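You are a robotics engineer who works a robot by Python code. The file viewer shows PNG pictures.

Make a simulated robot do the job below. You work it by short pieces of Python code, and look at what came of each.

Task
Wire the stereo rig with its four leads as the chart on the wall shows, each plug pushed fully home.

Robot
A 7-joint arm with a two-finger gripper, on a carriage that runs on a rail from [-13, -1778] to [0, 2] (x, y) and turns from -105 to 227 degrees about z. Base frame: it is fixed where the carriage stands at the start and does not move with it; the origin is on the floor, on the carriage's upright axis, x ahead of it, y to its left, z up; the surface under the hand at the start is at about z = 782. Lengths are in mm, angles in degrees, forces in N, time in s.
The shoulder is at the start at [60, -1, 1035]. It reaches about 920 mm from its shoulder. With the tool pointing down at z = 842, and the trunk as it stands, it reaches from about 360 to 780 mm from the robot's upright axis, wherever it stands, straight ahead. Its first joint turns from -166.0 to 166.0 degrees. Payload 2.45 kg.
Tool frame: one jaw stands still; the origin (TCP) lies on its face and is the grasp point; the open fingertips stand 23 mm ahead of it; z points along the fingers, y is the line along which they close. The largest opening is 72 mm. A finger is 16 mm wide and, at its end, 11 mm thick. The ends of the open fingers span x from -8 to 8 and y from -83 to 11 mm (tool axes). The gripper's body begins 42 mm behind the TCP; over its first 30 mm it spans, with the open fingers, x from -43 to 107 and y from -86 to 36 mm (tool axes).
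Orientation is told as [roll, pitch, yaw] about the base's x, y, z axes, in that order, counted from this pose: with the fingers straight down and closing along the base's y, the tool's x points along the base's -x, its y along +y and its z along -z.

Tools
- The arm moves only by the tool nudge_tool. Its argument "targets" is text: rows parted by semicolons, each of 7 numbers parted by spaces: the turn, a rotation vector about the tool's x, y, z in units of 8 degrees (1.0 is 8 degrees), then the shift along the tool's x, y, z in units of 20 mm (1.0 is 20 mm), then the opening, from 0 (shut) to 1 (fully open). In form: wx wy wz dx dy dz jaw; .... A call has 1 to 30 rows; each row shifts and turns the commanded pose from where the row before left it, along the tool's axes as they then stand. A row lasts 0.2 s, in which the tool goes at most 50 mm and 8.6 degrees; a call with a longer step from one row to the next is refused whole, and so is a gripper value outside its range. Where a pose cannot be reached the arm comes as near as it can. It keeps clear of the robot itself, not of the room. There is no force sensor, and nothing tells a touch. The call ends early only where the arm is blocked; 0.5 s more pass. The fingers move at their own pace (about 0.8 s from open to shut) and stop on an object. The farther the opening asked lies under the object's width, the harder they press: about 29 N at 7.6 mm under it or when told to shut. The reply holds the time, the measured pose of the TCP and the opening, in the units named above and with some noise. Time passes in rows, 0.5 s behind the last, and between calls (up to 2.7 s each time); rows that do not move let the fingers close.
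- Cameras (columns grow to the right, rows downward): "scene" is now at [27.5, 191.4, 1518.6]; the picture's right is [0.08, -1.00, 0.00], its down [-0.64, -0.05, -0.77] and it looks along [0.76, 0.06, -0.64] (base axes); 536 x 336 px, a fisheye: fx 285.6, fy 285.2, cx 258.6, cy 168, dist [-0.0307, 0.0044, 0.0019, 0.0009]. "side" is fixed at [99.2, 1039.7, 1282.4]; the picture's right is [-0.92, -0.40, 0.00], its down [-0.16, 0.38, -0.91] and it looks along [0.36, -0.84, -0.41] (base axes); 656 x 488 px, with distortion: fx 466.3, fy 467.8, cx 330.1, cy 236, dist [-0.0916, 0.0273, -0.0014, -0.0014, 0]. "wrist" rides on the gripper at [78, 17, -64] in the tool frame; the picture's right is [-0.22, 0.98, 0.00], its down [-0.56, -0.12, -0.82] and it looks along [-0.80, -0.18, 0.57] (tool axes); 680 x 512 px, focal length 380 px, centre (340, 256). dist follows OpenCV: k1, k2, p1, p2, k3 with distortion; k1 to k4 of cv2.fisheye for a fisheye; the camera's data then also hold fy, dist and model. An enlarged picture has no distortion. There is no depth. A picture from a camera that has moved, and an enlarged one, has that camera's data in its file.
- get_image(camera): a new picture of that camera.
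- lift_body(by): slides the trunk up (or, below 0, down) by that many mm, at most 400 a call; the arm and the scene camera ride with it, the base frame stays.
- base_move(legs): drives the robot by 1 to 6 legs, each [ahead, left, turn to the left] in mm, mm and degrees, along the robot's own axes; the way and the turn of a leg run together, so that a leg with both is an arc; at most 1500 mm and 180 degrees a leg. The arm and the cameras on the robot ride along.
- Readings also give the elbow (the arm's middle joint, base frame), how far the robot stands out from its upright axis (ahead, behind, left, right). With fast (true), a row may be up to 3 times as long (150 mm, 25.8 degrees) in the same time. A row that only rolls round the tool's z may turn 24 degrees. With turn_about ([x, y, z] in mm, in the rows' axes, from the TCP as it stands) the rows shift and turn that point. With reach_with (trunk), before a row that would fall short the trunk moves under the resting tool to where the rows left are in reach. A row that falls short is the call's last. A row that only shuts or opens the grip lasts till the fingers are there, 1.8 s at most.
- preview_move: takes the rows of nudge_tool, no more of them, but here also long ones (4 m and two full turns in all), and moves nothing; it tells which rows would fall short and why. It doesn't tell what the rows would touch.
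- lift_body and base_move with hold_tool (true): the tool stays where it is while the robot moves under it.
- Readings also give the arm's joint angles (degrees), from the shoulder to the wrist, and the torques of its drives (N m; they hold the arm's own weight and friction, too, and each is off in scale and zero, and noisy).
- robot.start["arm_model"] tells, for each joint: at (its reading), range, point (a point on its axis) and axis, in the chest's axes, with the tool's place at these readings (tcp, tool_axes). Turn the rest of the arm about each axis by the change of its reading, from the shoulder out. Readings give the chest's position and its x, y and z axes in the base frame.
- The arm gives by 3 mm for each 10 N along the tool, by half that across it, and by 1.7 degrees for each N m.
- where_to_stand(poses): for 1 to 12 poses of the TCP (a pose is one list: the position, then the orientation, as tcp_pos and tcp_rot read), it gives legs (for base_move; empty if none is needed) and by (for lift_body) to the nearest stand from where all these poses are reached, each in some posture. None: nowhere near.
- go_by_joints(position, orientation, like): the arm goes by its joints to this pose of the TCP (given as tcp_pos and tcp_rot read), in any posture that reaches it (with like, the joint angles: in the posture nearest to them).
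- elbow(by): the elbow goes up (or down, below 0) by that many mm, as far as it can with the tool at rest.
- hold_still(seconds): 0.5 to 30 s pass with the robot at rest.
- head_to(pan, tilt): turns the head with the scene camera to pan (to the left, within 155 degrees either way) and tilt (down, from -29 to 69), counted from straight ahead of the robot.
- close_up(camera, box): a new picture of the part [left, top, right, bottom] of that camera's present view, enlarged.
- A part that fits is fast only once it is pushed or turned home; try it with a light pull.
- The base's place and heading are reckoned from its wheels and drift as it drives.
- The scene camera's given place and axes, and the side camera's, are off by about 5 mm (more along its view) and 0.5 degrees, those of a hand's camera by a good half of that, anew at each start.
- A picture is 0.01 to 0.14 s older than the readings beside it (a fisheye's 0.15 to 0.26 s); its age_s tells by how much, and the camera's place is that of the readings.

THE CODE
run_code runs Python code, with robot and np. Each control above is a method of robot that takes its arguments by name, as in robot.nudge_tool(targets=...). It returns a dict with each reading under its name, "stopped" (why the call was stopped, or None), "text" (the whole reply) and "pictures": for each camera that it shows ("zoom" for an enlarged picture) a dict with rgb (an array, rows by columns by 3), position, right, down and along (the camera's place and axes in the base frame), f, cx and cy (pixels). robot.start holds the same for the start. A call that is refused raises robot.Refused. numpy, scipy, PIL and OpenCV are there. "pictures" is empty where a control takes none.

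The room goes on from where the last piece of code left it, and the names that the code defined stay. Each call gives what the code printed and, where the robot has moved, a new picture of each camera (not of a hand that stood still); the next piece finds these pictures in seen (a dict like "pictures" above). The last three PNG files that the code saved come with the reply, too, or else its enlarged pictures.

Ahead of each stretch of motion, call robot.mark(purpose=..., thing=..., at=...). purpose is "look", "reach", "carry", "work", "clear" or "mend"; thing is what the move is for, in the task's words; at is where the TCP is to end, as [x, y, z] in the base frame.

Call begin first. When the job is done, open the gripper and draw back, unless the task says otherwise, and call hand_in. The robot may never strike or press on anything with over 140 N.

Request:
begin()

```text
The code runs in /workdir/runs/start0.
time_s: 0.0
tcp_pos: [450.7, -125.1, 1165.5]
tcp_rot: [0.0, 0.0, 0.0]
grip_width: 71.8
joint angles: [22.3, 8.2, 5.4, 103.6, -23.9, 80.7, -39.7]
joint torques: [0.79, -12.35, 0.56, -8.2, -0.3, -0.18, 0.06]
elbow: [149.8, -34.9, 1432.3]
trunk travel left (down, up): [-518.0, 72.0]
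robot x, y, heading: [2.1, 1.0, 0.1]
stands out: [515.0, 228.0, 230.0, 1988.0]
chest position: [-0.1, 0.3, 1035.5]
chest axes: [[1.0, 0.0, 0.0], [0.0, 1.0, 0.0], [0.0, 0.0, 1.0]]
head pan, tilt: [4.8, 39.9]
at 0 s; pictures: scene, wrist, side
```

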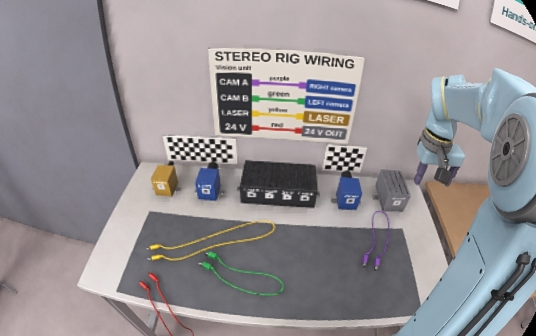

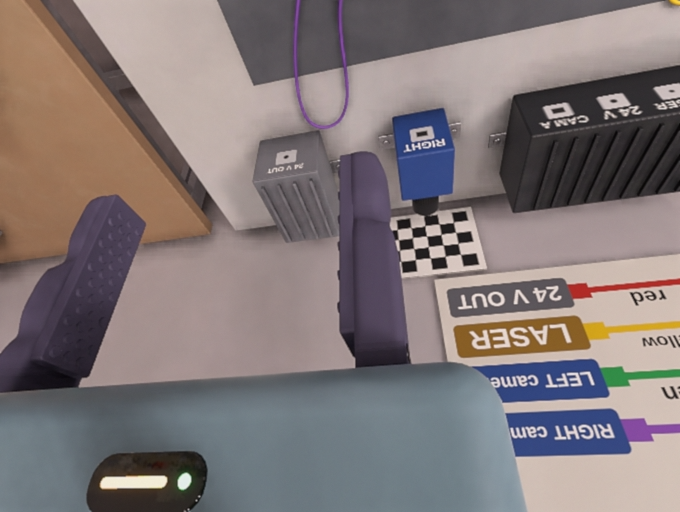

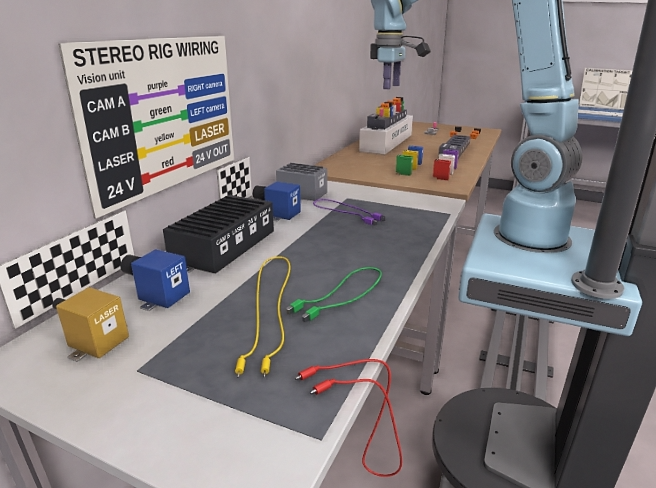

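```python
print(robot.start.keys())
print(robot.start['arm_model'])
for k,v in robot.start['pictures'].items():
    print(k,{a:b for a,b in v.items() if a!='rgb'})
from PIL import Image
def cu(cam,box,name):
    r=robot.close_up(camera=cam,box=box)
    p=r['pictures']['zoom']
    Image.fromarray(p['rgb']).save(name+'.png')
    print(name,p['rgb'].shape,{a:b for a,b in p.items() if a!='rgb'})
    return p
z1=cu('scene',[230,150,330,220],'z1')
z2=cu('side',[190,185,290,265],'z2')
z3=cu('side',[220,285,360,405],'z3')
```

```text
dict_keys(['stopped', 'text', 'time_s', 'tcp_pos', 'tcp_rot', 'grip_width', 'joint angles', 'joint torques', 'elbow', 'trunk travel left (down, up)', 'robot x, y, heading', 'stands out', 'chest position', 'chest axes', 'head pan, tilt', 'pictures', 'arm_model'])
{'at': [22.34, 8.18, 5.42, 103.63, -23.86, 80.72, -39.7], 'range': [[-164.0, 164.0], [-84.0, 118.0], [-147.0, 147.0], [2.0, 147.0], [-164.0, 164.0], [-164.0, 164.0], [-172.0, 172.0]], 'point': [[60.0, 0.0, -168.4], [60.0, 0.0, 0.0], [76.0, -6.6, 120.5], [149.7, -32.9, 396.3], [255.4, -65.2, 393.4], [451.5, -123.9, 311.6], [451.5, -123.9, 241.6]], 'axis': [[0.0, 0.0, -1.0], [0.3801, 0.9249, 0.0], [0.1316, -0.0541, 0.9898], [0.2919, 0.9563, 0.0134], [0.8896, -0.2664, -0.371], [0.5532, 0.6662, -0.5001], [0.0001, 0.0, -1.0]], 'slides': [False, False, False, False, False, False, False], 'tcp': [451.5, -123.9, 130.0], 'tool_axes': [[-1.0, 0.0, -0.0001], [0.0, 1.0, 0.0], [0.0001, 0.0, -1.0]]}
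scene {'position': array([  27.5,  191.4, 1518.6]), 'right': array([ 0.0843, -0.9964,  0.    ]), 'down': array([-0.6389, -0.054 , -0.7674]), 'along': array([ 0.7646,  0.0647, -0.6412]), 'f': 285.6, 'cx': 258.6, 'cy': 168.0, 'fy': 285.2, 'dist': array([-0.0307,  0.0044,  0.0019,  0.0009]), 'model': 'fisheye', 'age_s': 0.17}
wrist {'position': array([ 372.4, -106.1, 1228.3]), 'right': array([ 2.174e-01,  9.760e-01, -1.000e-04]), 'down': array([ 0.5594, -0.1245,  0.8194]), 'along': array([ 0.7998, -0.1783, -0.5732]), 'f': 379.8, 'cx': 340.0, 'cy': 256.0, 'age_s': 0.046}
side {'position': array([  99.2, 1039.7, 1282.4]), 'right': array([-0.9175, -0.3978,  0.    ]), 'down': array([-0.1646,  0.3796, -0.9104]), 'along': array([ 0.3622, -0.8353, -0.4137]), 'f': 466.3, 'cx': 330.1, 'cy': 236.0, 'fy': 467.8, 'dist': array([-0.0916,  0.0273, -0.0014, -0.0014,  0.    ]), 'model': 'radial', 'age_s': 0.024}
z1 (536, 536, 3) {'position': array([  27.5,  191.4, 1518.6]), 'right': array([ 0.0843, -0.9964,  0.    ]), 'down': array([-0.6389, -0.054 , -0.7674]), 'along': array([ 0.7646,  0.0647, -0.6412]), 'f': 1485.4, 'cx': 150.7, 'cy': 175.7, 'age_s': 0.17}
z2 (489, 656, 3) {'position': array([  99.2, 1039.7, 1282.4]), 'right': array([-0.9175, -0.3978,  0.    ]), 'down': array([-0.1646,  0.3796, -0.9104]), 'along': array([ 0.3622, -0.8353, -0.4137]), 'f': 2838.1, 'cx': 879.5, 'cy': 311.2, 'age_s': 0.024}
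z3 (489, 656, 3) {'position': array([  99.2, 1039.7, 1282.4]), 'right': array([-0.9175, -0.3978,  0.    ]), 'down': array([-0.1646,  0.3796, -0.9104]), 'along': array([ 0.3622, -0.8353, -0.4137]), 'f': 1859.8, 'cx': 490.4, 'cy': -195.2, 'age_s': 0.024}
at 0 s; pictures: z1.png, z2.png, z3.png
```

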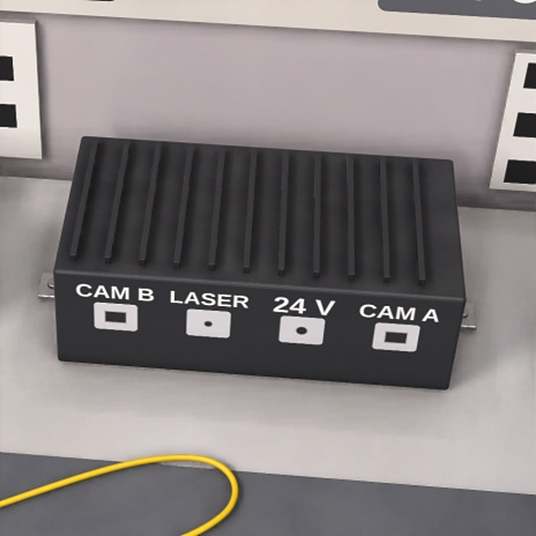

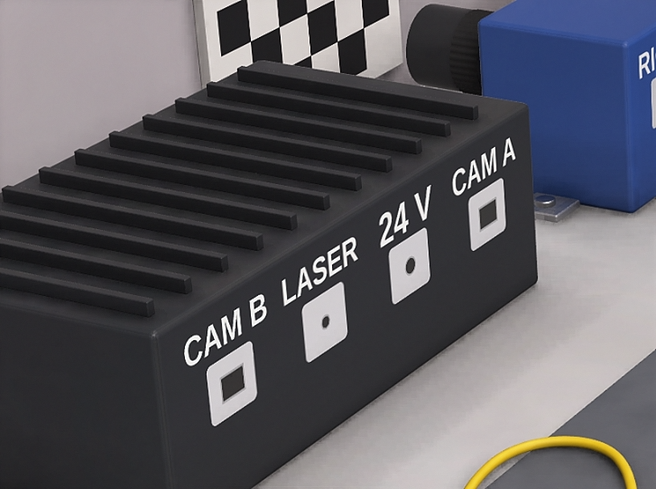

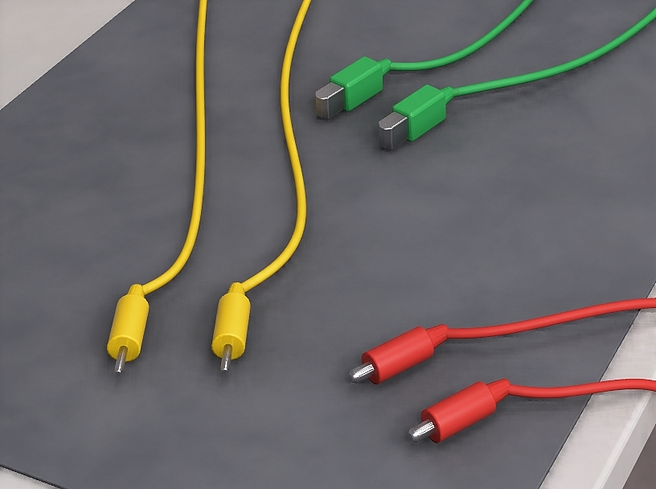

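```python
z4=cu('scene',[135,235,225,300],'z4')
z5=cu('scene',[200,40,365,150],'z5')
z6=cu('scene',[330,160,420,230],'z6')
```

```text
z4 (536, 536, 3) {'position': array([  27.5,  191.4, 1518.6]), 'right': array([ 0.0843, -0.9964,  0.    ]), 'down': array([-0.6389, -0.054 , -0.7674]), 'along': array([ 0.7646,  0.0647, -0.6412]), 'f': 1378.6, 'cx': 702.2, 'cy': -274.0, 'age_s': 0.17}
z5 (536, 536, 3) {'position': array([  27.5,  191.4, 1518.6]), 'right': array([ 0.0843, -0.9964,  0.    ]), 'down': array([-0.6389, -0.054 , -0.7674]), 'along': array([ 0.7646,  0.0647, -0.6412]), 'f': 821.2, 'cx': 185.1, 'cy': 505.0, 'age_s': 0.17}
z6 (536, 536, 3) {'position': array([  27.5,  191.4, 1518.6]), 'right': array([ 0.0843, -0.9964,  0.    ]), 'down': array([-0.6389, -0.054 , -0.7674]), 'along': array([ 0.7646,  0.0647, -0.6412]), 'f': 1343.1, 'cx': -343.9, 'cy': 119.7, 'age_s': 0.17}
at 0 s; pictures: z4.png, z5.png, z6.png
```

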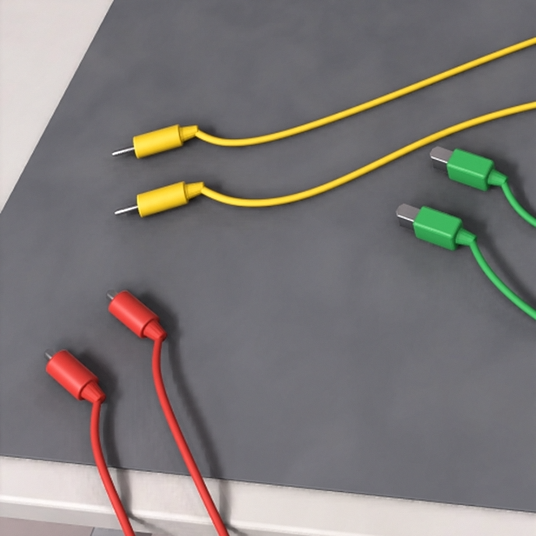

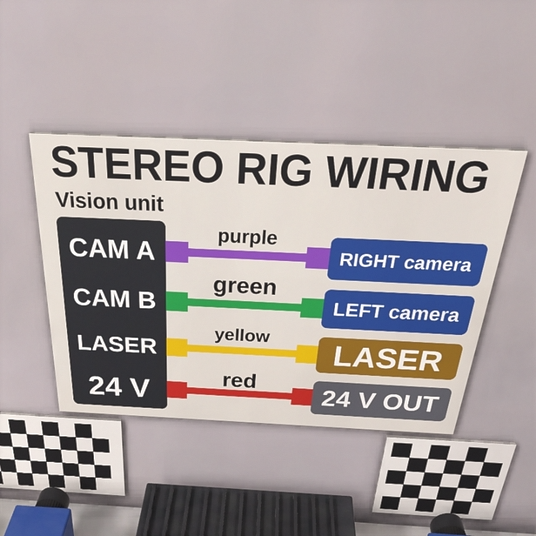

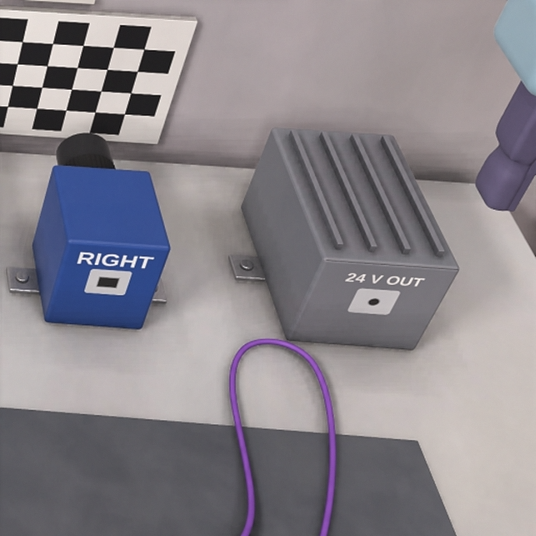

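```python
z7=cu('scene',[145,155,230,215],'z7')
z8=cu('scene',[345,235,400,285],'z8')
z9=cu('side',[300,180,400,240],'z9')
```

```text
z7 (536, 536, 3) {'position': array([  27.5,  191.4, 1518.6]), 'right': array([ 0.0843, -0.9964,  0.    ]), 'down': array([-0.6389, -0.054 , -0.7674]), 'along': array([ 0.7646,  0.0647, -0.6412]), 'f': 1642.5, 'cx': 701.2, 'cy': 162.5, 'age_s': 0.17}
z8 (536, 536, 3) {'position': array([  27.5,  191.4, 1518.6]), 'right': array([ 0.0843, -0.9964,  0.    ]), 'down': array([-0.6389, -0.054 , -0.7674]), 'along': array([ 0.7646,  0.0647, -0.6412]), 'f': 1999.5, 'cx': -638.3, 'cy': -466.3, 'age_s': 0.17}
z9 (489, 656, 3) {'position': array([  99.2, 1039.7, 1282.4]), 'right': array([-0.9175, -0.3978,  0.    ]), 'down': array([-0.1646,  0.3796, -0.9104]), 'along': array([ 0.3622, -0.8353, -0.4137]), 'f': 3049.3, 'cx': 197.0, 'cy': 414.4, 'age_s': 0.024}
at 0 s; pictures: z7.png, z8.png, z9.png
```

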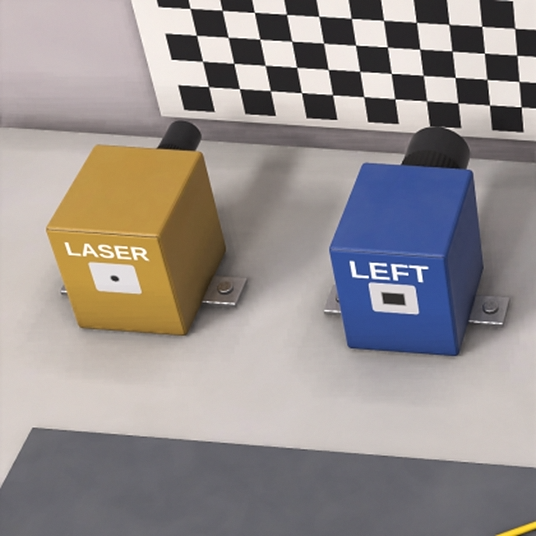

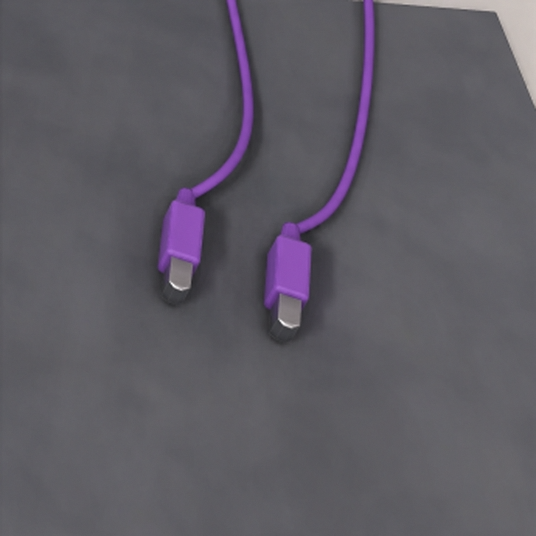

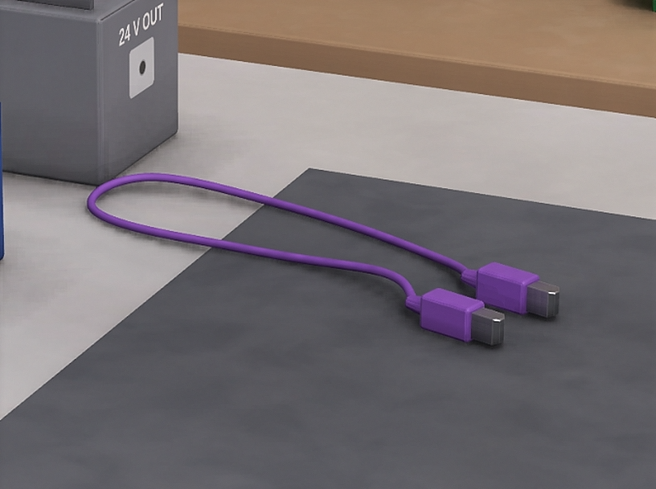

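```python
z10=cu('side',[50,240,200,370],'z10')
z11=cu('side',[250,150,350,225],'z11')
z12=cu('side',[280,290,340,335],'z12')
```

```text
z10 (489, 656, 3) {'position': array([  99.2, 1039.7, 1282.4]), 'right': array([-0.9175, -0.3978,  0.    ]), 'down': array([-0.1646,  0.3796, -0.9104]), 'along': array([ 0.3622, -0.8353, -0.4137]), 'f': 1690.5, 'cx': 1091.5, 'cy': -14.9, 'age_s': 0.024}
z11 (489, 656, 3) {'position': array([  99.2, 1039.7, 1282.4]), 'right': array([-0.9175, -0.3978,  0.    ]), 'down': array([-0.1646,  0.3796, -0.9104]), 'along': array([ 0.3622, -0.8353, -0.4137]), 'f': 3032.9, 'cx': 524.3, 'cy': 559.8, 'age_s': 0.024}
z12 (489, 656, 3) {'position': array([  99.2, 1039.7, 1282.4]), 'right': array([-0.9175, -0.3978,  0.    ]), 'down': array([-0.1646,  0.3796, -0.9104]), 'along': array([ 0.3622, -0.8353, -0.4137]), 'f': 5025.1, 'cx': 545.4, 'cy': -580.9, 'age_s': 0.024}
at 0 s; pictures: z10.png, z11.png, z12.png
```

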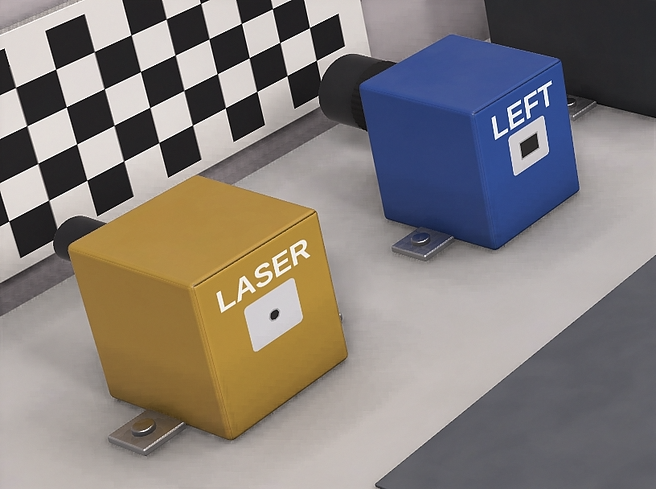

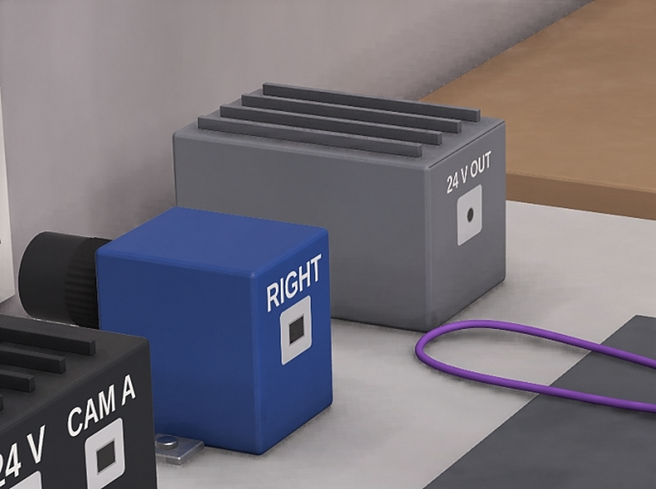

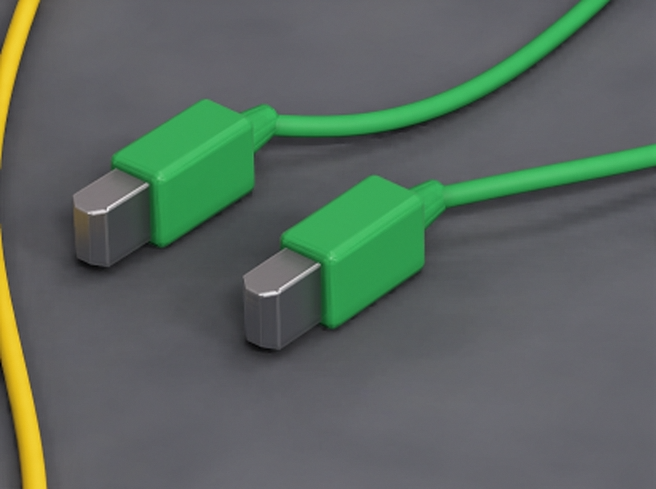

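```python
np.set_printoptions(precision=2,suppress=True,linewidth=150)
import cv2
def ray(p,u,v):
    if 'dist' in p and p.get('model'):
        K=np.array([[p['f'],0,p['cx']],[0,p.get('fy',p['f']),p['cy']],[0,0,1]])
        pt=np.array([[[u,v]]],float)
        if p['model']=='fisheye':
            x,y=cv2.fisheye.undistortPoints(pt,K,np.array(p['dist'],float))[0,0]
        else:
            x,y=cv2.undistortPoints(pt,K,np.array(p['dist'],float))[0,0]
    else:
        x=(u-p['cx'])/p['f'];y=(v-p['cy'])/p['f']
    d=np.array(p['along'])+x*np.array(p['right'])+y*np.array(p['down'])
    return np.array(p['position'],float),d/np.linalg.norm(d)
def tri(*obs):
    A=np.zeros((3,3));b=np.zeros(3);rs=[]
    for p,u,v in obs:
        o,d=ray(p,u,v);M=np.eye(3)-np.outer(d,d);A+=M;b+=M@o;rs.append((o,M))
    X=np.linalg.solve(A,b)
    return X,np.array([np.linalg.norm(M@(X-o)) for o,M in rs])
def onz(p,u,v,z):
    o,d=ray(p,u,v);return o+d*(z-o[2])/d[2]
def onplane(p,u,v,P,n):
    o,d=ray(p,u,v);return o+d*((np.array(P)-o)@n)/(d@n)
def proj(p,X):
    X=np.array(X,float)-p['position']
    z=X@p['along']
    return np.stack([p['cx']+p['f']*(X@p['right'])/z,p['cy']+p['f']*(X@p['down'])/z],-1)
S={}
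for n,o in dict(CAMB=[(z1,116,317),(z2,232,384)],LAS=[(z1,208,324),(z2,325.5,322)],V24=[(z1,301.5,330.5),(z2,410,265)],CAMA=[(z1,396,337.5),(z2,488,215)],
  LASER=[(z7,115,278.5),(z10,274.5,314)],LEFT=[(z7,393.5,298.5),(z10,529,146)],RIGHT=[(z6,107,282),(z11,296,330)],OUT=[(z6,373.5,301.5),(z11,470.5,215)],
  y1tip=[(z4,113,154),(z3,119,371)],y2tip=[(z4,115,212.5),(z3,225,371)],y1end=[(z4,196,130),(z3,138,288)],y2end=[(z4,202,187),(z3,237,286)],
  r1end=[(z4,162,338),(z3,447,332)],r2end=[(z4,100,400),(z3,509,387)],
  r1tip=[(z4,108,294),(z3,351,377)],r2tip=[(z4,46,354),(z3,410,435)],
  g1end=[(z4,504,181),(z12,275,122)],g2end=[(z4,473,241),(z12,443,197)],
  g1toptip=[(z4,433,151),(z12,88,207)],g2toptip=[(z4,398,209),(z12,258,288)],
  p1end=[(z8,186,193),(z9,410,302)],p2end=[(z8,290,227),(z9,465,275)],
  p1toptip=[(z8,179,289),(z9,499,316)],p2toptip=[(z8,289,326),(z9,554,290)],
  matFL=[(z7,33,428),(z10,377,486)],matFR=[(z6,417,440),(z9,309,169)],
  VUtl=[(z1,55,268),(z2,155,332)],VUtr=[(z1,465,297),(z2,528,104)],VUbr=[(z1,448,389),(z2,537,283)],
  LASERtl=[(z7,47,229),(z10,192,287)],LASERtr=[(z7,158,236),(z10,317,210)],LASERbl=[(z7,81,328),(z10,231,439)],LASERbr=[(z7,186,335),(z10,347,356)],
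  LEFTtl=[(z7,330,248),(z10,472,114)],LEFTtr=[(z7,453,256),(z10,561,59)],LEFTbl=[(z7,348,348),(z10,498,249)],LEFTbr=[(z7,457,355),(z10,579,189)],
  RIGHTtl=[(z6,68,240),(z11,252,275)],RIGHTtr=[(z6,170,247),(z11,328,230)],RIGHTbl=[(z6,46,322),(z11,260,455)],RIGHTbr=[(z6,142,329),(z11,332,402)],
  OUTtl=[(z6,325,260),(z11,425,169)],OUTtr=[(z6,458,267),(z11,505,120)],OUTbl=[(z6,290,340),(z11,427,331)],OUTbr=[(z6,414,350),(z11,505,279)],
  ).items():
    X,e=tri(*o);S[n]=X;print(n,X,e)
```

```text
CAMB [697.79 270.28 828.38] [5.75 5.75]
LAS [696.42 210.67 828.61] [5.64 5.64]
V24 [695.72 150.71 828.73] [5.53 5.53]
CAMA [695.16  90.55 827.92] [5.69 5.69]
LASER [701.6  600.29 829.97] [6.16 6.16]
LEFT [699.65 430.57 829.18] [6.19 6.19]
RIGHT [692.81 -67.71 828.28] [5.67 5.67]
OUT [ 690.19 -247.08  827.81] [5.62 5.62]
y1tip [459.21 581.35 790.73] [6.12 6.12]
y2tip [422.19 564.79 790.33] [6.28 6.28]
y1end [479.09 537.52 791.56] [6.02 6.02]
y2end [442.44 520.36 791.29] [5.73 5.73]
r1end [353.24 510.16 789.7 ] [6.18 6.18]
r2end [318.49 529.63 790.05] [6.28 6.28]
r1tip [375.19 548.98 790.3 ] [5.47 5.47]
r2tip [340.53 568.21 790.48] [5.04 5.04]
g1end [459.97 344.81 791.47] [6.7 6.7]
g2end [421.51 355.15 791.22] [6.38 6.38]
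g1toptip [473.68 389.68 796.4 ] [6.2 6.2]
g2toptip [434.81 400.9  796.73] [5.97 5.97]
p1end [ 500.89 -104.5   789.31] [5.62 5.62]
p2end [ 488.92 -142.41  789.55] [5.41 5.41]
p1toptip [455.6  -90.04 795.04] [4.56 4.56]
p2toptip [ 443.88 -128.72  794.29] [4.72 4.72]
matFL [621.42 631.36 782.96] [6.89 6.89]
matFR [ 610.8  -265.81  780.88] [5.83 5.83]
VUtl [699.59 308.59 866.18] [6.49 6.49]
VUtr [696.42  51.8  865.02] [6.41 6.41]
VUbr [696.83  51.57 780.58] [6.01 6.01]
LASERtl [704.   633.75 865.28] [6.14 6.14]
LASERtr [702.28 566.13 866.1 ] [6.42 6.42]
LASERbl [704.08 634.09 782.81] [5.82 5.82]
LASERbr [702.86 566.95 783.2 ] [6.17 6.17]
LEFTtl [701.88 463.97 865.29] [6.15 6.15]
LEFTtr [703.74 392.32 863.14] [5.95 5.95]
LEFTbl [699.76 464.48 783.74] [6.31 6.31]
LEFTbr [700.27 397.17 783.24] [6.15 6.15]
RIGHTtl [695.31 -34.45 864.03] [5.77 5.77]
RIGHTtr [ 693.9  -102.37  863.94] [6.15 6.15]
RIGHTbl [695.11 -34.83 781.07] [5.64 5.64]
RIGHTbr [ 694.02 -102.47  781.48] [5.48 5.48]
OUTtl [ 693.79 -205.01  862.09] [4.95 4.95]
OUTtr [ 690.78 -289.83  864.38] [5.99 5.99]
OUTbl [ 694.59 -206.41  780.14] [4.76 4.76]
OUTbr [ 691.19 -290.88  780.62] [5.42 5.42]
at 0 s; pictures: none, as the robot has not moved
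```

```python
a1=cu('side',[160,262,192,294],'a1')
a2=cu('scene',[196,180,222,200],'a2')
a3=cu('scene',[198,248,226,274],'a3')
```

```text
a1 (489, 656, 3) {'position': array([  99.2, 1039.7, 1282.4]), 'right': array([-0.92, -0.4 ,  0.  ]), 'down': array([-0.16,  0.38, -0.91]), 'along': array([ 0.36, -0.84, -0.41]), 'f': 6744.2, 'cx': 2578.9, 'cy': -368.6, 'age_s': 0.024}
a2 (536, 536, 3) {'position': array([  27.5,  191.4, 1518.6]), 'right': array([ 0.08, -1.  ,  0.  ]), 'down': array([-0.64, -0.05, -0.77]), 'along': array([ 0.76,  0.06, -0.64]), 'f': 1999.5, 'cx': 621.1, 'cy': 110.7, 'age_s': 0.17}
a3 (536, 536, 3) {'position': array([  27.5,  191.4, 1518.6]), 'right': array([ 0.08, -1.  ,  0.  ]), 'down': array([-0.64, -0.05, -0.77]), 'along': array([ 0.76,  0.06, -0.64]), 'f': 1999.5, 'cx': 613.2, 'cy': -421.1, 'age_s': 0.17}
at 0 s; pictures: a1.png, a2.png, a3.png
```

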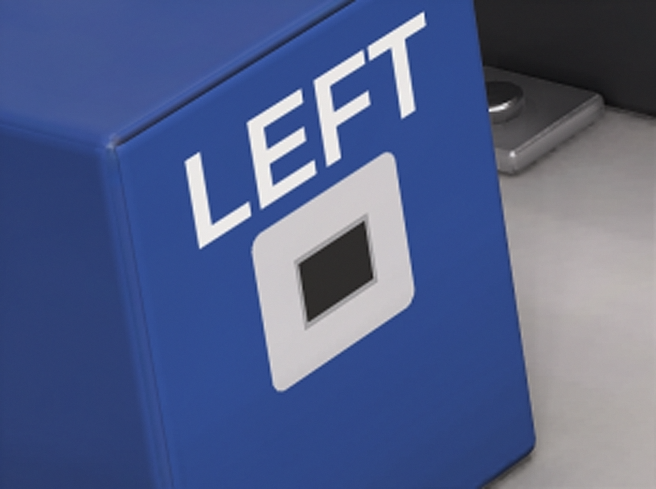

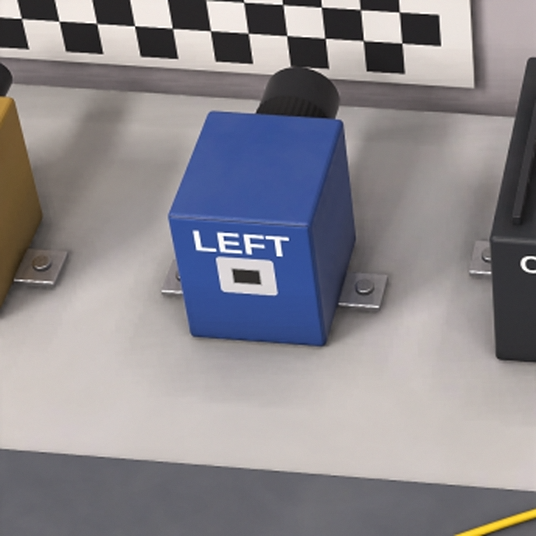

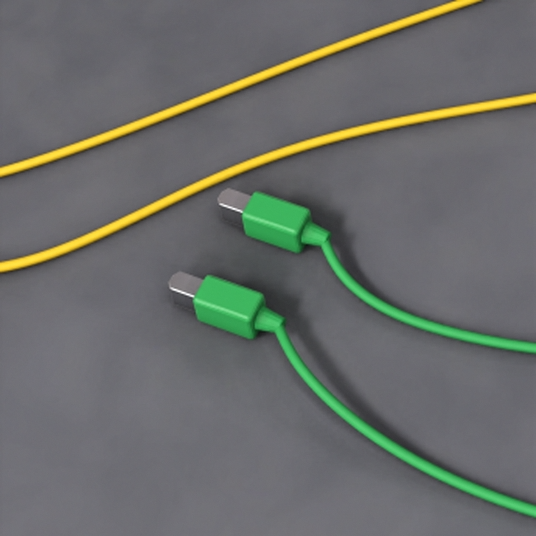

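```python
P0=[700,430,829];n=[1,-0.0135,0]
for uv in [(298,264),(364,220),(373,279),(308,322),(293,262),(367,213),(378,282),(305,330),(250,238),(393,146),(416,304),(277,396)]:
    print(uv,onplane(a1,*uv,P0,n))
print('scene')
for uv in [(232,268),(259,269.5),(259,284),(234,282.5)]:
    print(uv,onplane(a2,*uv,P0,n))
print('plug')
A=onz(z12,149,183,796.5);B=onz(z12,112,170,796.5);print(A,B,np.linalg.norm(A-B))
ax=np.array([0.3,0.95,0])
print(onplane(z12,152,241,A,ax))
C=onz(z12,108,209,796.5);print(C,np.linalg.norm(A-C))
for uv in [(112,157),(160,176),(253,118),(207,100)]:
    print(onz(z12,*uv,799))
print(onplane(z12,161,248,onz(z12,160,176,799),ax))
```

```text
(298, 264) [700.02 431.48 826.03]
(364, 220) [699.84 418.36 826.1 ]
(373, 279) [699.84 418.39 816.82]
(308, 322) [700.02 431.35 816.9 ]
(293, 262) [700.03 432.31 826.77]
(367, 213) [699.83 417.61 826.81]
(378, 282) [699.83 417.56 815.91]
(305, 330) [700.03 432.12 816.05]
(250, 238) [700.12 439.17 834.04]
(393, 146) [699.74 410.95 833.94]
(416, 304) [699.75 411.16 809.03]
(277, 396) [700.12 438.97 809.39]
scene
(232, 268) [700.09 436.51 842.51]
(259, 269.5) [699.91 423.23 842.77]
(259, 284) [699.92 424.4  832.85]
(234, 282.5) [700.09 436.78 832.67]
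plug
[459.65 382.96 796.5 ] [467.54 381.86 796.5 ] 7.966980915187262
[459.46 383.02 784.53]
[462.39 393.06 796.5 ] 10.467191859359955
[467.6  381.57 799.  ]
[457.06 383.6  799.  ]
[450.53 360.34 799.  ]
[460.75 358.27 799.  ]
[457.47 383.47 783.88]
at 0 s; pictures: none, as the robot has not moved
```

```python
h1=cu('side',[340,0,460,100],'h1')
h2=cu('scene',[400,60,536,200],'h2')
h3=cu('wrist',[240,80,480,260],'h3')
```

```text
h1 (489, 656, 3) {'position': array([  99.2, 1039.7, 1282.4]), 'right': array([-0.92, -0.4 ,  0.  ]), 'down': array([-0.16,  0.38, -0.91]), 'along': array([ 0.36, -0.84, -0.41]), 'f': 2162.7, 'cx': -6.0, 'cy': 1121.5, 'age_s': 0.024}
h2 (536, 536, 3) {'position': array([  27.5,  191.4, 1518.6]), 'right': array([ 0.08, -1.  ,  0.  ]), 'down': array([-0.64, -0.05, -0.77]), 'along': array([ 0.76,  0.06, -0.64]), 'f': 465.7, 'cx': -255.3, 'cy': 380.4, 'age_s': 0.17}
h3 (512, 680, 3) {'position': array([ 372.4, -106.1, 1228.3]), 'right': array([ 0.22,  0.98, -0.  ]), 'down': array([ 0.56, -0.12,  0.82]), 'along': array([ 0.8 , -0.18, -0.57]), 'f': 1076.1, 'cx': 283.3, 'cy': 499.7, 'age_s': 0.046}
at 0 s; pictures: h1.png, h2.png, h3.png
```

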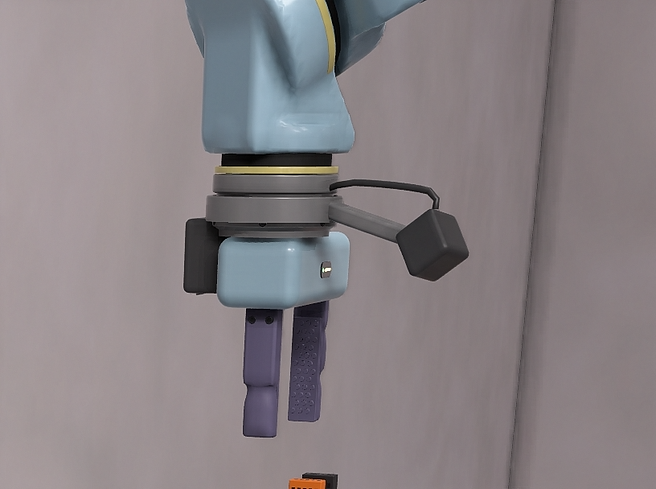

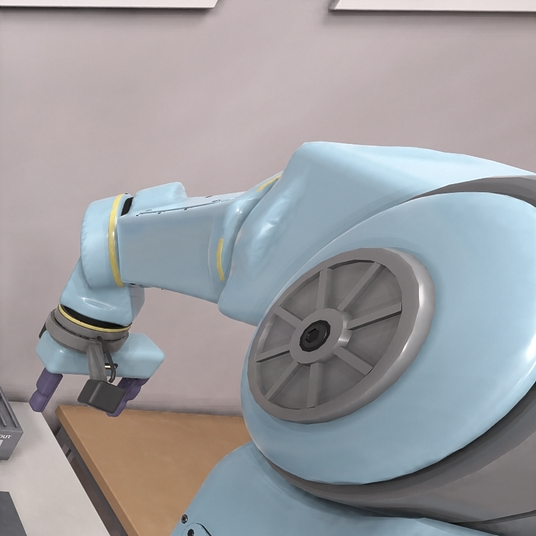

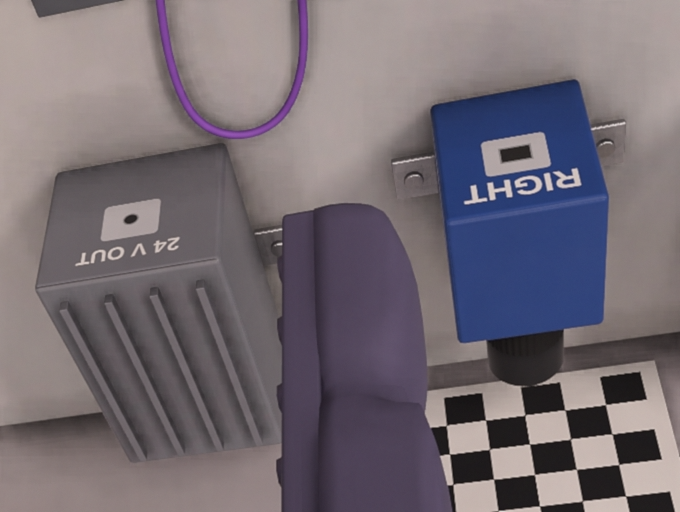

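```python
import time
t0=time.time()
for i in range(6):
    r=robot.get_image(camera='wrist')
    p=r['pictures']['wrist']
    print(r.get('time_s'),r.get('tcp_pos'),r.get('tcp_rot'),p['position'],p['along'].round(4).tolist(),r.get('joint angles'))
print(r['text']); print(time.time()-t0)
```

```text
None None None [ 372.4 -106.1 1228.3] [0.7998, -0.1783, -0.5732] None
None None None [ 372.4 -106.1 1228.3] [0.7998, -0.1783, -0.5732] None
None None None [ 372.4 -106.1 1228.3] [0.7998, -0.1783, -0.5732] None
None None None [ 372.4 -106.1 1228.3] [0.7998, -0.1783, -0.5732] None
None None None [ 372.4 -106.1 1228.3] [0.7998, -0.1783, -0.5732] None
None None None [ 372.4 -106.1 1228.3] [0.7998, -0.1783, -0.5732] None
taken
3.5290369987487793
at 0 s; pictures: none, as the robot has not moved
```

```python
from scipy.spatial.transform import Rotation as Rot
from scipy import ndimage as ndi
from scipy.optimize import least_squares
SZ=dict(scene=(536,336),side=(656,488),wrist=(680,512))
def projd(p,X):
    X=np.atleast_2d(np.array(X,float))-p['position']
    c=np.stack([X@p['right'],X@p['down'],X@p['along']],-1)
    K=np.array([[p['f'],0,p['cx']],[0,p.get('fy',p['f']),p['cy']],[0,0,1]])
    if p.get('model')=='fisheye':
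        return cv2.fisheye.projectPoints(c[None],np.zeros(3),np.zeros(3),K,np.array(p['dist'],float))[0][0]
    d=np.array(p['dist'],float) if 'dist' in p else np.zeros(5)
    return cv2.projectPoints(c,np.zeros(3),np.zeros(3),K,d)[0][:,0]
def zoom(cam,uv,half,name=None):
    W,H=SZ[cam];hx=half;hy=half*(H/W if cam!='scene' else 1)
    u=min(max(uv[0],hx),W-hx);v=min(max(uv[1],hy),H-hy)
    box=[int(round(x)) for x in (u-hx,v-hy,u+hx,v+hy)]
    p=robot.close_up(camera=cam,box=box)['pictures']['zoom']
    if name: Image.fromarray(p['rgb']).save(name+'.png')
    return p
cur={k:v for k,v in robot.start['pictures'].items()}
SOCK=['LASER','LEFT','CAMB','LAS','V24','CAMA','RIGHT','OUT']
def hole(p,uv0,rad):
    """centre of the dark hole within the light plate near uv0"""
    g=p['rgb'].astype(float).min(2)
    u0,v0=int(uv0[0]),int(uv0[1])
    a,b=max(v0-rad,0),max(u0-rad,0)
    s=g[a:v0+rad,b:u0+rad]
    hi=np.percentile(s,99)
    m=s>0.62*hi
    lab,n=ndi.label(m);best=None
    for i in range(1,n+1):
        mi=lab==i;f=ndi.binary_fill_holes(mi)
        if f.sum()-mi.sum()<6: continue
        if best is None or f.sum()>best[0].sum(): best=(f,mi)
    f,mi=best
    white=np.median(s[mi])
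    h=ndi.binary_dilation(f&~mi,iterations=2)&ndi.binary_erosion(f,iterations=1)
    w=np.clip(white*0.9-s,0,None)*h
    cy,cx=ndi.center_of_mass(w);py,px=ndi.center_of_mass(f)
    return np.array([cx+b,cy+a]),np.array([px+b,py+a]),f.sum()
Z0={}
tiles=[]
for cam in ['scene','side','wrist']:
    row=[]
    for s in SOCK:
        uv=projd(cur[cam],S[s])[0]
        W,H=SZ[cam]
        if not(5<uv[0]<W-5 and 5<uv[1]<H-5):
            row.append(np.zeros((160,160,3),np.uint8));continue
        p=zoom(cam,uv,40 if cam=='scene' else 54)
        uv0=proj(p,S[s])
        try:
            h,pl,ar=hole(p,uv0,70)
        except Exception as e:
            print(cam,s,e);row.append(np.zeros((160,160,3),np.uint8));continue
        Z0[cam,s]=(p,h,pl)
        print(cam,s,h,pl-h,ar)
        im=cv2.getRectSubPix(p['rgb'],(80,80),tuple(map(float,h)));im=cv2.resize(im,(160,160),interpolation=cv2.INTER_CUBIC)
        cv2.drawMarker(im,(80,80),(255,0,0),cv2.MARKER_CROSS,8)
        row.append(im)
    tiles.append(np.hstack(row))
Image.fromarray(np.vstack(tiles)).save('t.png')
```

```text
scene LASER [290.25 247.67] [ 0.37 -0.45] 1249
scene LEFT [279.46 248.08] [ 0.37 -0.56] 1551
scene CAMB [267.79 248.07] [ 0.21 -0.59] 1699
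scene LAS [260.74 249.01] [ 0.31 -0.64] 1728
scene V24 [261.85 249.41] [ 0.22 -0.63] 1724
scene CAMA [255.09 248.35] [ 0.17 -0.62] 1667
scene RIGHT [248.47 241.2 ] [ 0.02 -0.44] 1404
scene OUT [234.57 237.83] [ 0.1  -0.62] 1115
side LASER [347.77 257.24] [-1.55 -0.19] 6109
side LEFT [346.26 252.38] [-1.13 -0.09] 3958
side CAMB [343.67 254.22] [-0.99 -0.08] 2718
side LAS [337.95 254.08] [-0.99 -0.16] 2374
side V24 [342.29 252.7 ] [-0.95 -0.09] 2080
side CAMA [340.05 253.77] [-0.85  0.01] 1825
side RIGHT [334.88 254.36] [-0.51 -0.22] 1346
side OUT [332.29 252.89] [-0.42 -0.26] 1025
wrist LAS [627.99 246.97] [-2.9   2.66] 9569
wrist V24 [325.2  246.53] [10.09  1.97] 11408
wrist CAMA [328.69 249.6 ] [7.22 1.91] 11260
wrist RIGHT [320.48 251.72] [10.02  0.63] 9649
wrist OUT [322.11 255.64] [4.65 0.7 ] 8683
at 0 s; pictures: t.png
```

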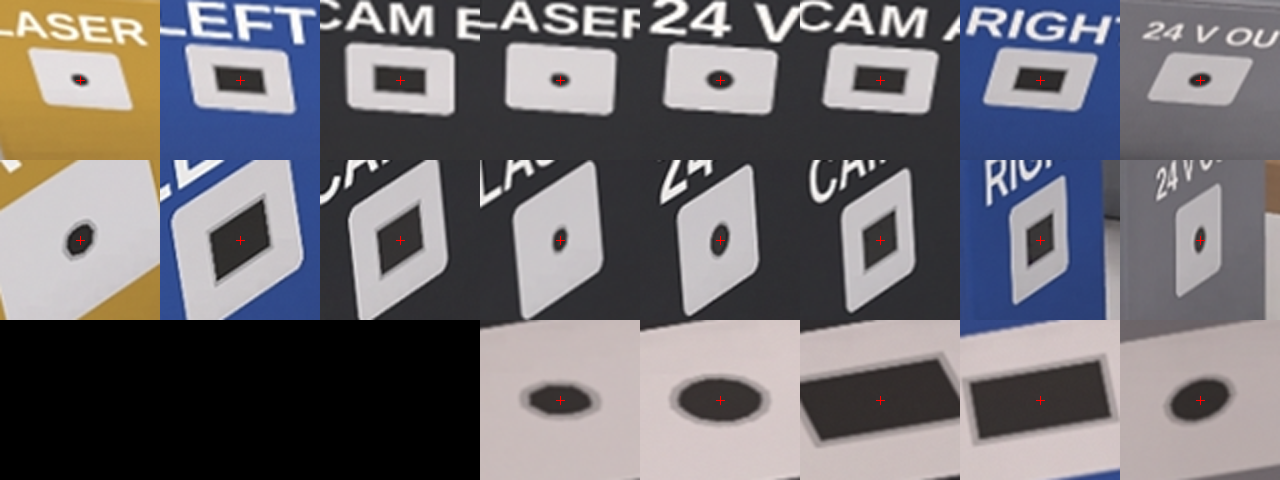

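```python
c1=cu('scene',[160,115,242,185],'c1');c2=cu('scene',[315,130,375,185],'c2')
c3=cu('side',[0,205,140,330],'c3');c4=cu('side',[200,150,270,205],'c4');c5=cu('wrist',[380,195,500,285],'c5')
def pad(im,h=536,w=680):
    o=np.zeros((h,w,3),np.uint8);o[:im.shape[0],:im.shape[1]]=im;return o
Image.fromarray(np.vstack([np.hstack([pad(c1['rgb']),pad(c2['rgb'])]),np.hstack([pad(c3['rgb']),pad(c4['rgb'])])])).save('t.png')
```

```text
c1 (536, 536, 3) {'position': array([  27.5,  191.4, 1518.6]), 'right': array([ 0.08, -1.  ,  0.  ]), 'down': array([-0.64, -0.05, -0.77]), 'along': array([ 0.76,  0.06, -0.64]), 'f': 1742.0, 'cx': 637.3, 'cy': 385.1, 'age_s': 0.17}
c2 (536, 536, 3) {'position': array([  27.5,  191.4, 1518.6]), 'right': array([ 0.08, -1.  ,  0.  ]), 'down': array([-0.64, -0.05, -0.77]), 'along': array([ 0.76,  0.06, -0.64]), 'f': 1999.5, 'cx': -369.8, 'cy': 347.5, 'age_s': 0.17}
c3 (489, 656, 3) {'position': array([  99.2, 1039.7, 1282.4]), 'right': array([-0.92, -0.4 ,  0.  ]), 'down': array([-0.16,  0.38, -0.91]), 'along': array([ 0.36, -0.84, -0.41]), 'f': 1750.5, 'cx': 1336.2, 'cy': 119.4, 'age_s': 0.024}
c4 (489, 656, 3) {'position': array([  99.2, 1039.7, 1282.4]), 'right': array([-0.92, -0.4 ,  0.  ]), 'down': array([-0.16,  0.38, -0.91]), 'along': array([ 0.36, -0.84, -0.41]), 'f': 4107.1, 'cx': 1170.7, 'cy': 761.3, 'age_s': 0.024}
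c5 (512, 680, 3) {'position': array([ 372.4, -106.1, 1228.3]), 'right': array([ 0.22,  0.98, -0.  ]), 'down': array([ 0.56, -0.12,  0.82]), 'along': array([ 0.8 , -0.18, -0.57]), 'f': 2152.3, 'cx': -226.7, 'cy': 346.7, 'age_s': 0.046}
at 0 s; pictures: c4.png, c5.png, t.png
```

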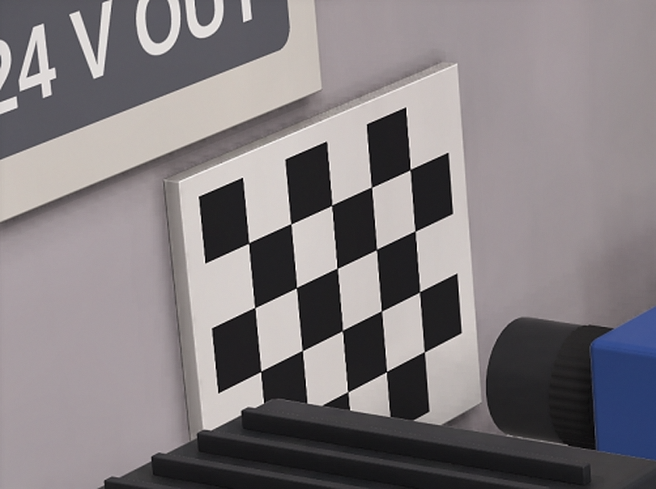

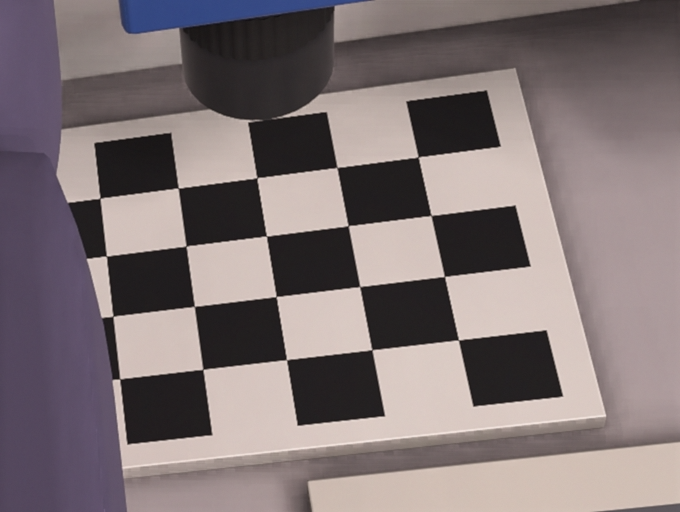

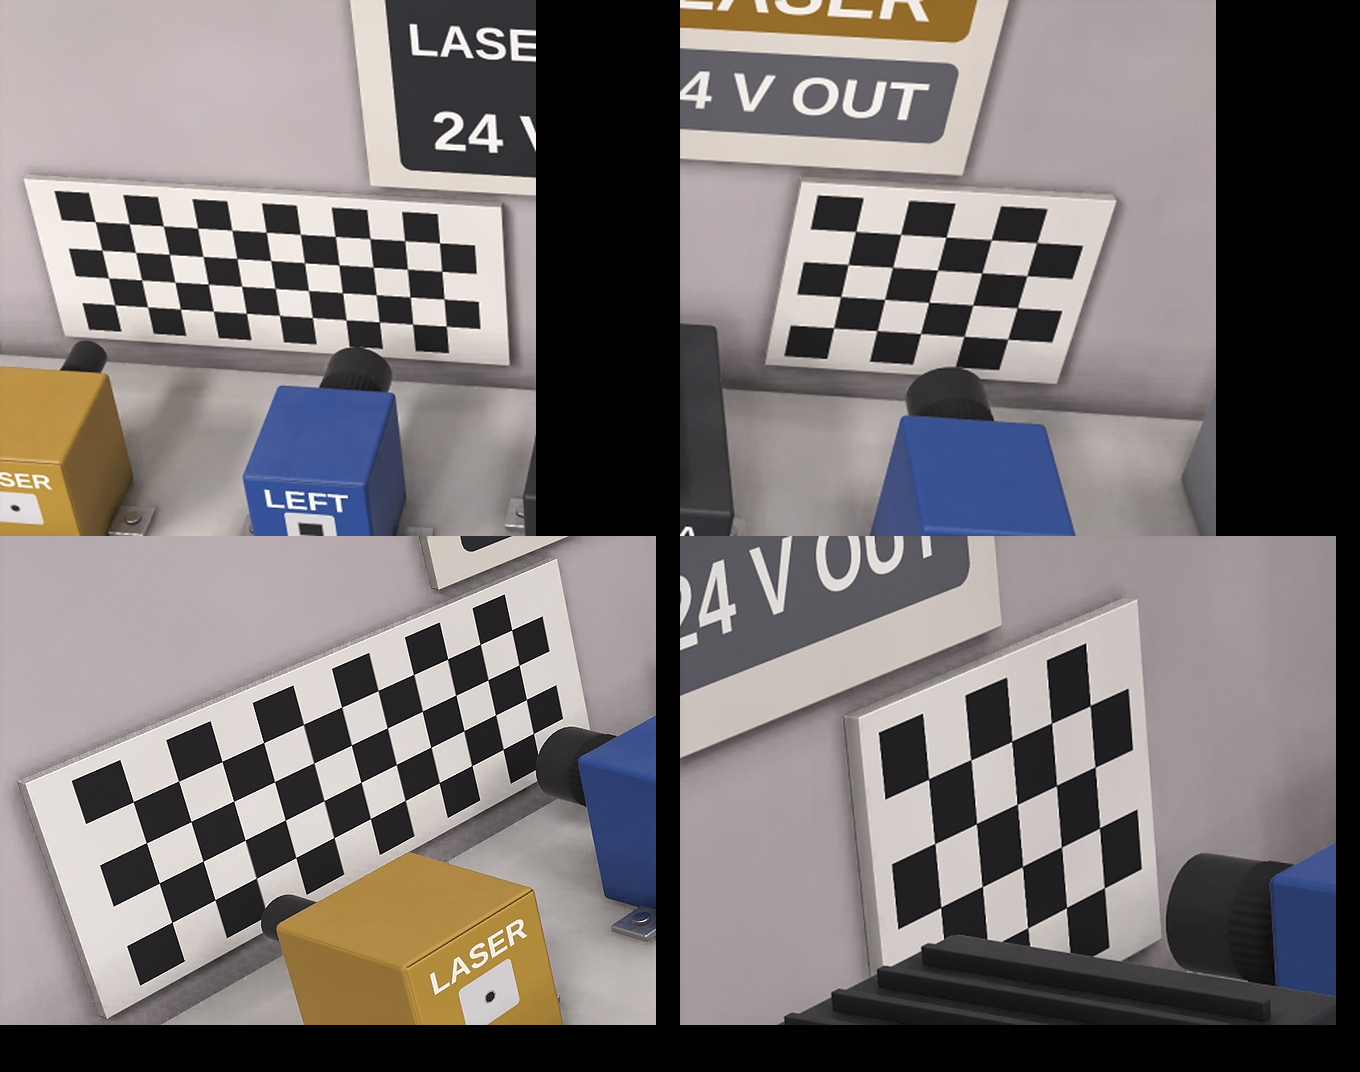

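```python
def corners(p,ij4,uv4,ijs,win=6):
    H=cv2.getPerspectiveTransform(np.float32(ij4),np.float32(uv4))
    uv=cv2.perspectiveTransform(np.float32(ijs)[None],H)[0]
    g=cv2.cvtColor(p['rgb'],cv2.COLOR_RGB2GRAY)
    r=cv2.cornerSubPix(g,uv.copy().reshape(-1,1,2),(win,win),(-1,-1),(3,50,0.001))[:,0]
    print(np.abs(r-uv).max())
    return r
OBS=[]  # (cam key, picture, point name, uv)
Lij=[(i,j) for i in range(1,12) for j in range(1,5)];Rij=[(i,j) for i in range(1,6) for j in range(1,5)]
for cam,p,b,ij4,uv4,ijs in [('scene',c1,'L',[(1,1),(11,1),(1,4),(11,4)],[(95,222),(439,242),(115,306),(447,326)],Lij),
 ('side',c3,'L',[(1,1),(11,1),(1,4),(11,4)],[(133,266),(513,94),(172,388),(531,196)],[q for q in Lij if q!=(3,4)]),
 ('scene',c2,'R',[(1,1),(5,1),(1,4),(5,4)],[(177,232),(358,243),(153,328),(329,339)],Rij),
 ('side',c4,'R',[(1,1),(5,1),(1,3),(5,4)],[(249,243),(411,169),(261,372),(425,352)],[q for q in Rij if q not in[(1,4),(2,4),(3,4)]]),
 ('wrist',c5,'R',[(1,1),(5,1),(1,4),(5,4)],[(459,341),(120,379),(419,157),(101,198)],[q for q in Rij if q not in [(5,1),(5,2)]])]:
    r=corners(p,ij4,uv4,ijs)
    for q,uv in zip(ijs,r): OBS.append((cam,p,(b,)+q,np.array(uv,float)))
for (cam,s),(p,h,pl) in Z0.items(): OBS.append((cam,p,s,h))
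# extra hand-picked ties
for n,o in dict(y1end=[('scene',z4,196,130),('side',z3,138,288)],y2end=[('scene',z4,202,187),('side',z3,237,286)],r1end=[('scene',z4,162,338),('side',z3,447,332)],r2end=[('scene',z4,100,400),('side',z3,509,387)],
   y1tip=[('scene',z4,113,154),('side',z3,119,371)],y2tip=[('scene',z4,115,212.5),('side',z3,225,371)],
   g2end=[('scene',z4,473,241),('side',z12,443,197)],p1end=[('scene',z8,186,193),('side',z9,410,302)],p2end=[('scene',z8,290,227),('side',z9,465,275)],
   matFL=[('scene',z7,33,428),('side',z10,377,486)],matFR=[('scene',z6,417,440),('side',z9,309,169),('wrist',cur['wrist'],253.5,85)]).items():
    for cam,p,u,v in o: OBS.append((cam,p,n,np.array([u,v],float)))
def fixcam(p,c):
    """c: shift (3) and turn (3, deg) in the camera's own axes"""
    R=np.stack([p['right'],p['down'],p['along']],1)
    q=dict(p);q['position']=np.array(p['position'])+R@c[:3]
    R2=R@Rot.from_rotvec(np.radians(c[3:])).as_matrix()
    q['right'],q['down'],q['along']=R2.T
    return q
FREE=['y1end','y2end','r1end','r2end','y1tip','y2tip','g2end','p1end','p2end','matFL','matFR']
def unpack(x):
    C=dict(scene=x[0:6],side=x[6:12],wrist=x[12:18])
    yaw,x0,zs,wx,ly,lz,ls,ry,rz,rs,rsz,lsz=x[18:30]
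    ex=np.array([np.cos(np.radians(yaw)),np.sin(np.radians(yaw)),0]);ey=np.array([-ex[1],ex[0],0]);ez=np.array([0,0,1.])
    P={}
    for k,s in enumerate(SOCK): P[s]=ex*(x0+x[38+k])+ey*x[30+k]+ez*zs
    for i,j in Lij: P['L',i,j]=ex*wx+ey*(ly-ls*i)+ez*(lz-lsz*j)
    for i,j in Rij: P['R',i,j]=ex*wx+ey*(ry-rs*i)+ez*(rz-rsz*j)
    for k,s in enumerate(FREE): P[s]=x[46+3*k:49+3*k]
    return C,P
def resid(x):
    C,P=unpack(x);r=[]
    for cam,p,n,uv in OBS:
        sg=1.5 if n in FREE else 0.5
        r.extend((proj(fixcam(p,C[cam]),P[n])-uv)/sg)
    r.extend(C['scene']/[3,3,5,.3,.3,.3]);r.extend(C['side']/[3,3,5,.3,.3,.3]);r.extend(C['wrist']/[2,2,3,.2,.2,.2])
    r.extend(x[38:46]/0.5)
    return np.array(r)
x0=np.r_[np.zeros(18),-0.8,695,828,850,650,920,25,20,920,25,25,25,[S[s][1]+9 for s in SOCK],np.zeros(8),np.concatenate([S[s] for s in FREE])]
sol=least_squares(resid,x0,loss='soft_l1');C,P=unpack(sol.x)
print(C);print(sol.x[18:46]);print(np.sqrt(np.mean(sol.fun**2)),np.abs(sol.fun).max())
for s in SOCK+FREE: print(s,P[s])
cov=np.linalg.inv(sol.jac.T@sol.jac);print(np.sqrt(np.diag(cov))[:38])
```

```text
1.1213074
4.925049
1.475296
0.9895935
1.1458435
{'scene': array([-0.1 ,  2.77, -2.36, -0.26,  0.12, -0.36]), 'side': array([-1.81, -0.47,  1.21,  0.17, -0.08, -0.13]), 'wrist': array([ 0.01,  0.37, -0.27, -0.21, -0.02, -0.06])}
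[  -0.48  695.16  827.06  894.85  637.19  906.59   22.03    4.31  906.52   23.5    22.07   22.04  605.19  434.97  274.65  214.5   154.38   94.31
  -66.05 -246.45   -0.04    0.02   -0.01    0.02   -0.03   -0.      0.08   -0.05]
0.28573387608715956 1.1956848115503935
LASER [700.16 599.34 827.06]
LEFT [698.8  429.13 827.06]
CAMB [697.43 268.82 827.06]
LAS [696.94 208.67 827.06]
V24 [696.4  148.55 827.06]
CAMA [695.92  88.48 827.06]
RIGHT [694.66 -71.87 827.06]
OUT [ 693.02 -252.27  827.06]
y1end [477.92 534.88 788.79]
y2end [441.32 517.49 788.71]
r1end [351.9  506.61 787.1 ]
r2end [317.02 525.85 787.32]
y1tip [457.89 578.65 787.75]
y2tip [420.83 561.8  787.38]
g2end [420.39 351.73 789.05]
p1end [ 501.83 -109.21  788.68]
p2end [ 489.94 -147.38  789.06]
matFL [619.81 629.44 779.55]
matFR [ 612.68 -271.3   780.21]
[1.86 1.92 2.69 0.09 0.11 0.09 2.73 2.27 4.2  0.05 0.12 0.09 1.82 1.74 2.39 0.1  0.12 0.08 0.13 2.89 2.63 3.51 2.82 2.51 0.1  1.99 2.53 0.1  0.1
 0.1  2.67 2.19 1.91 1.87 1.84 1.84 2.04 2.52]
at 0 s; pictures: none, as the robot has not moved
```

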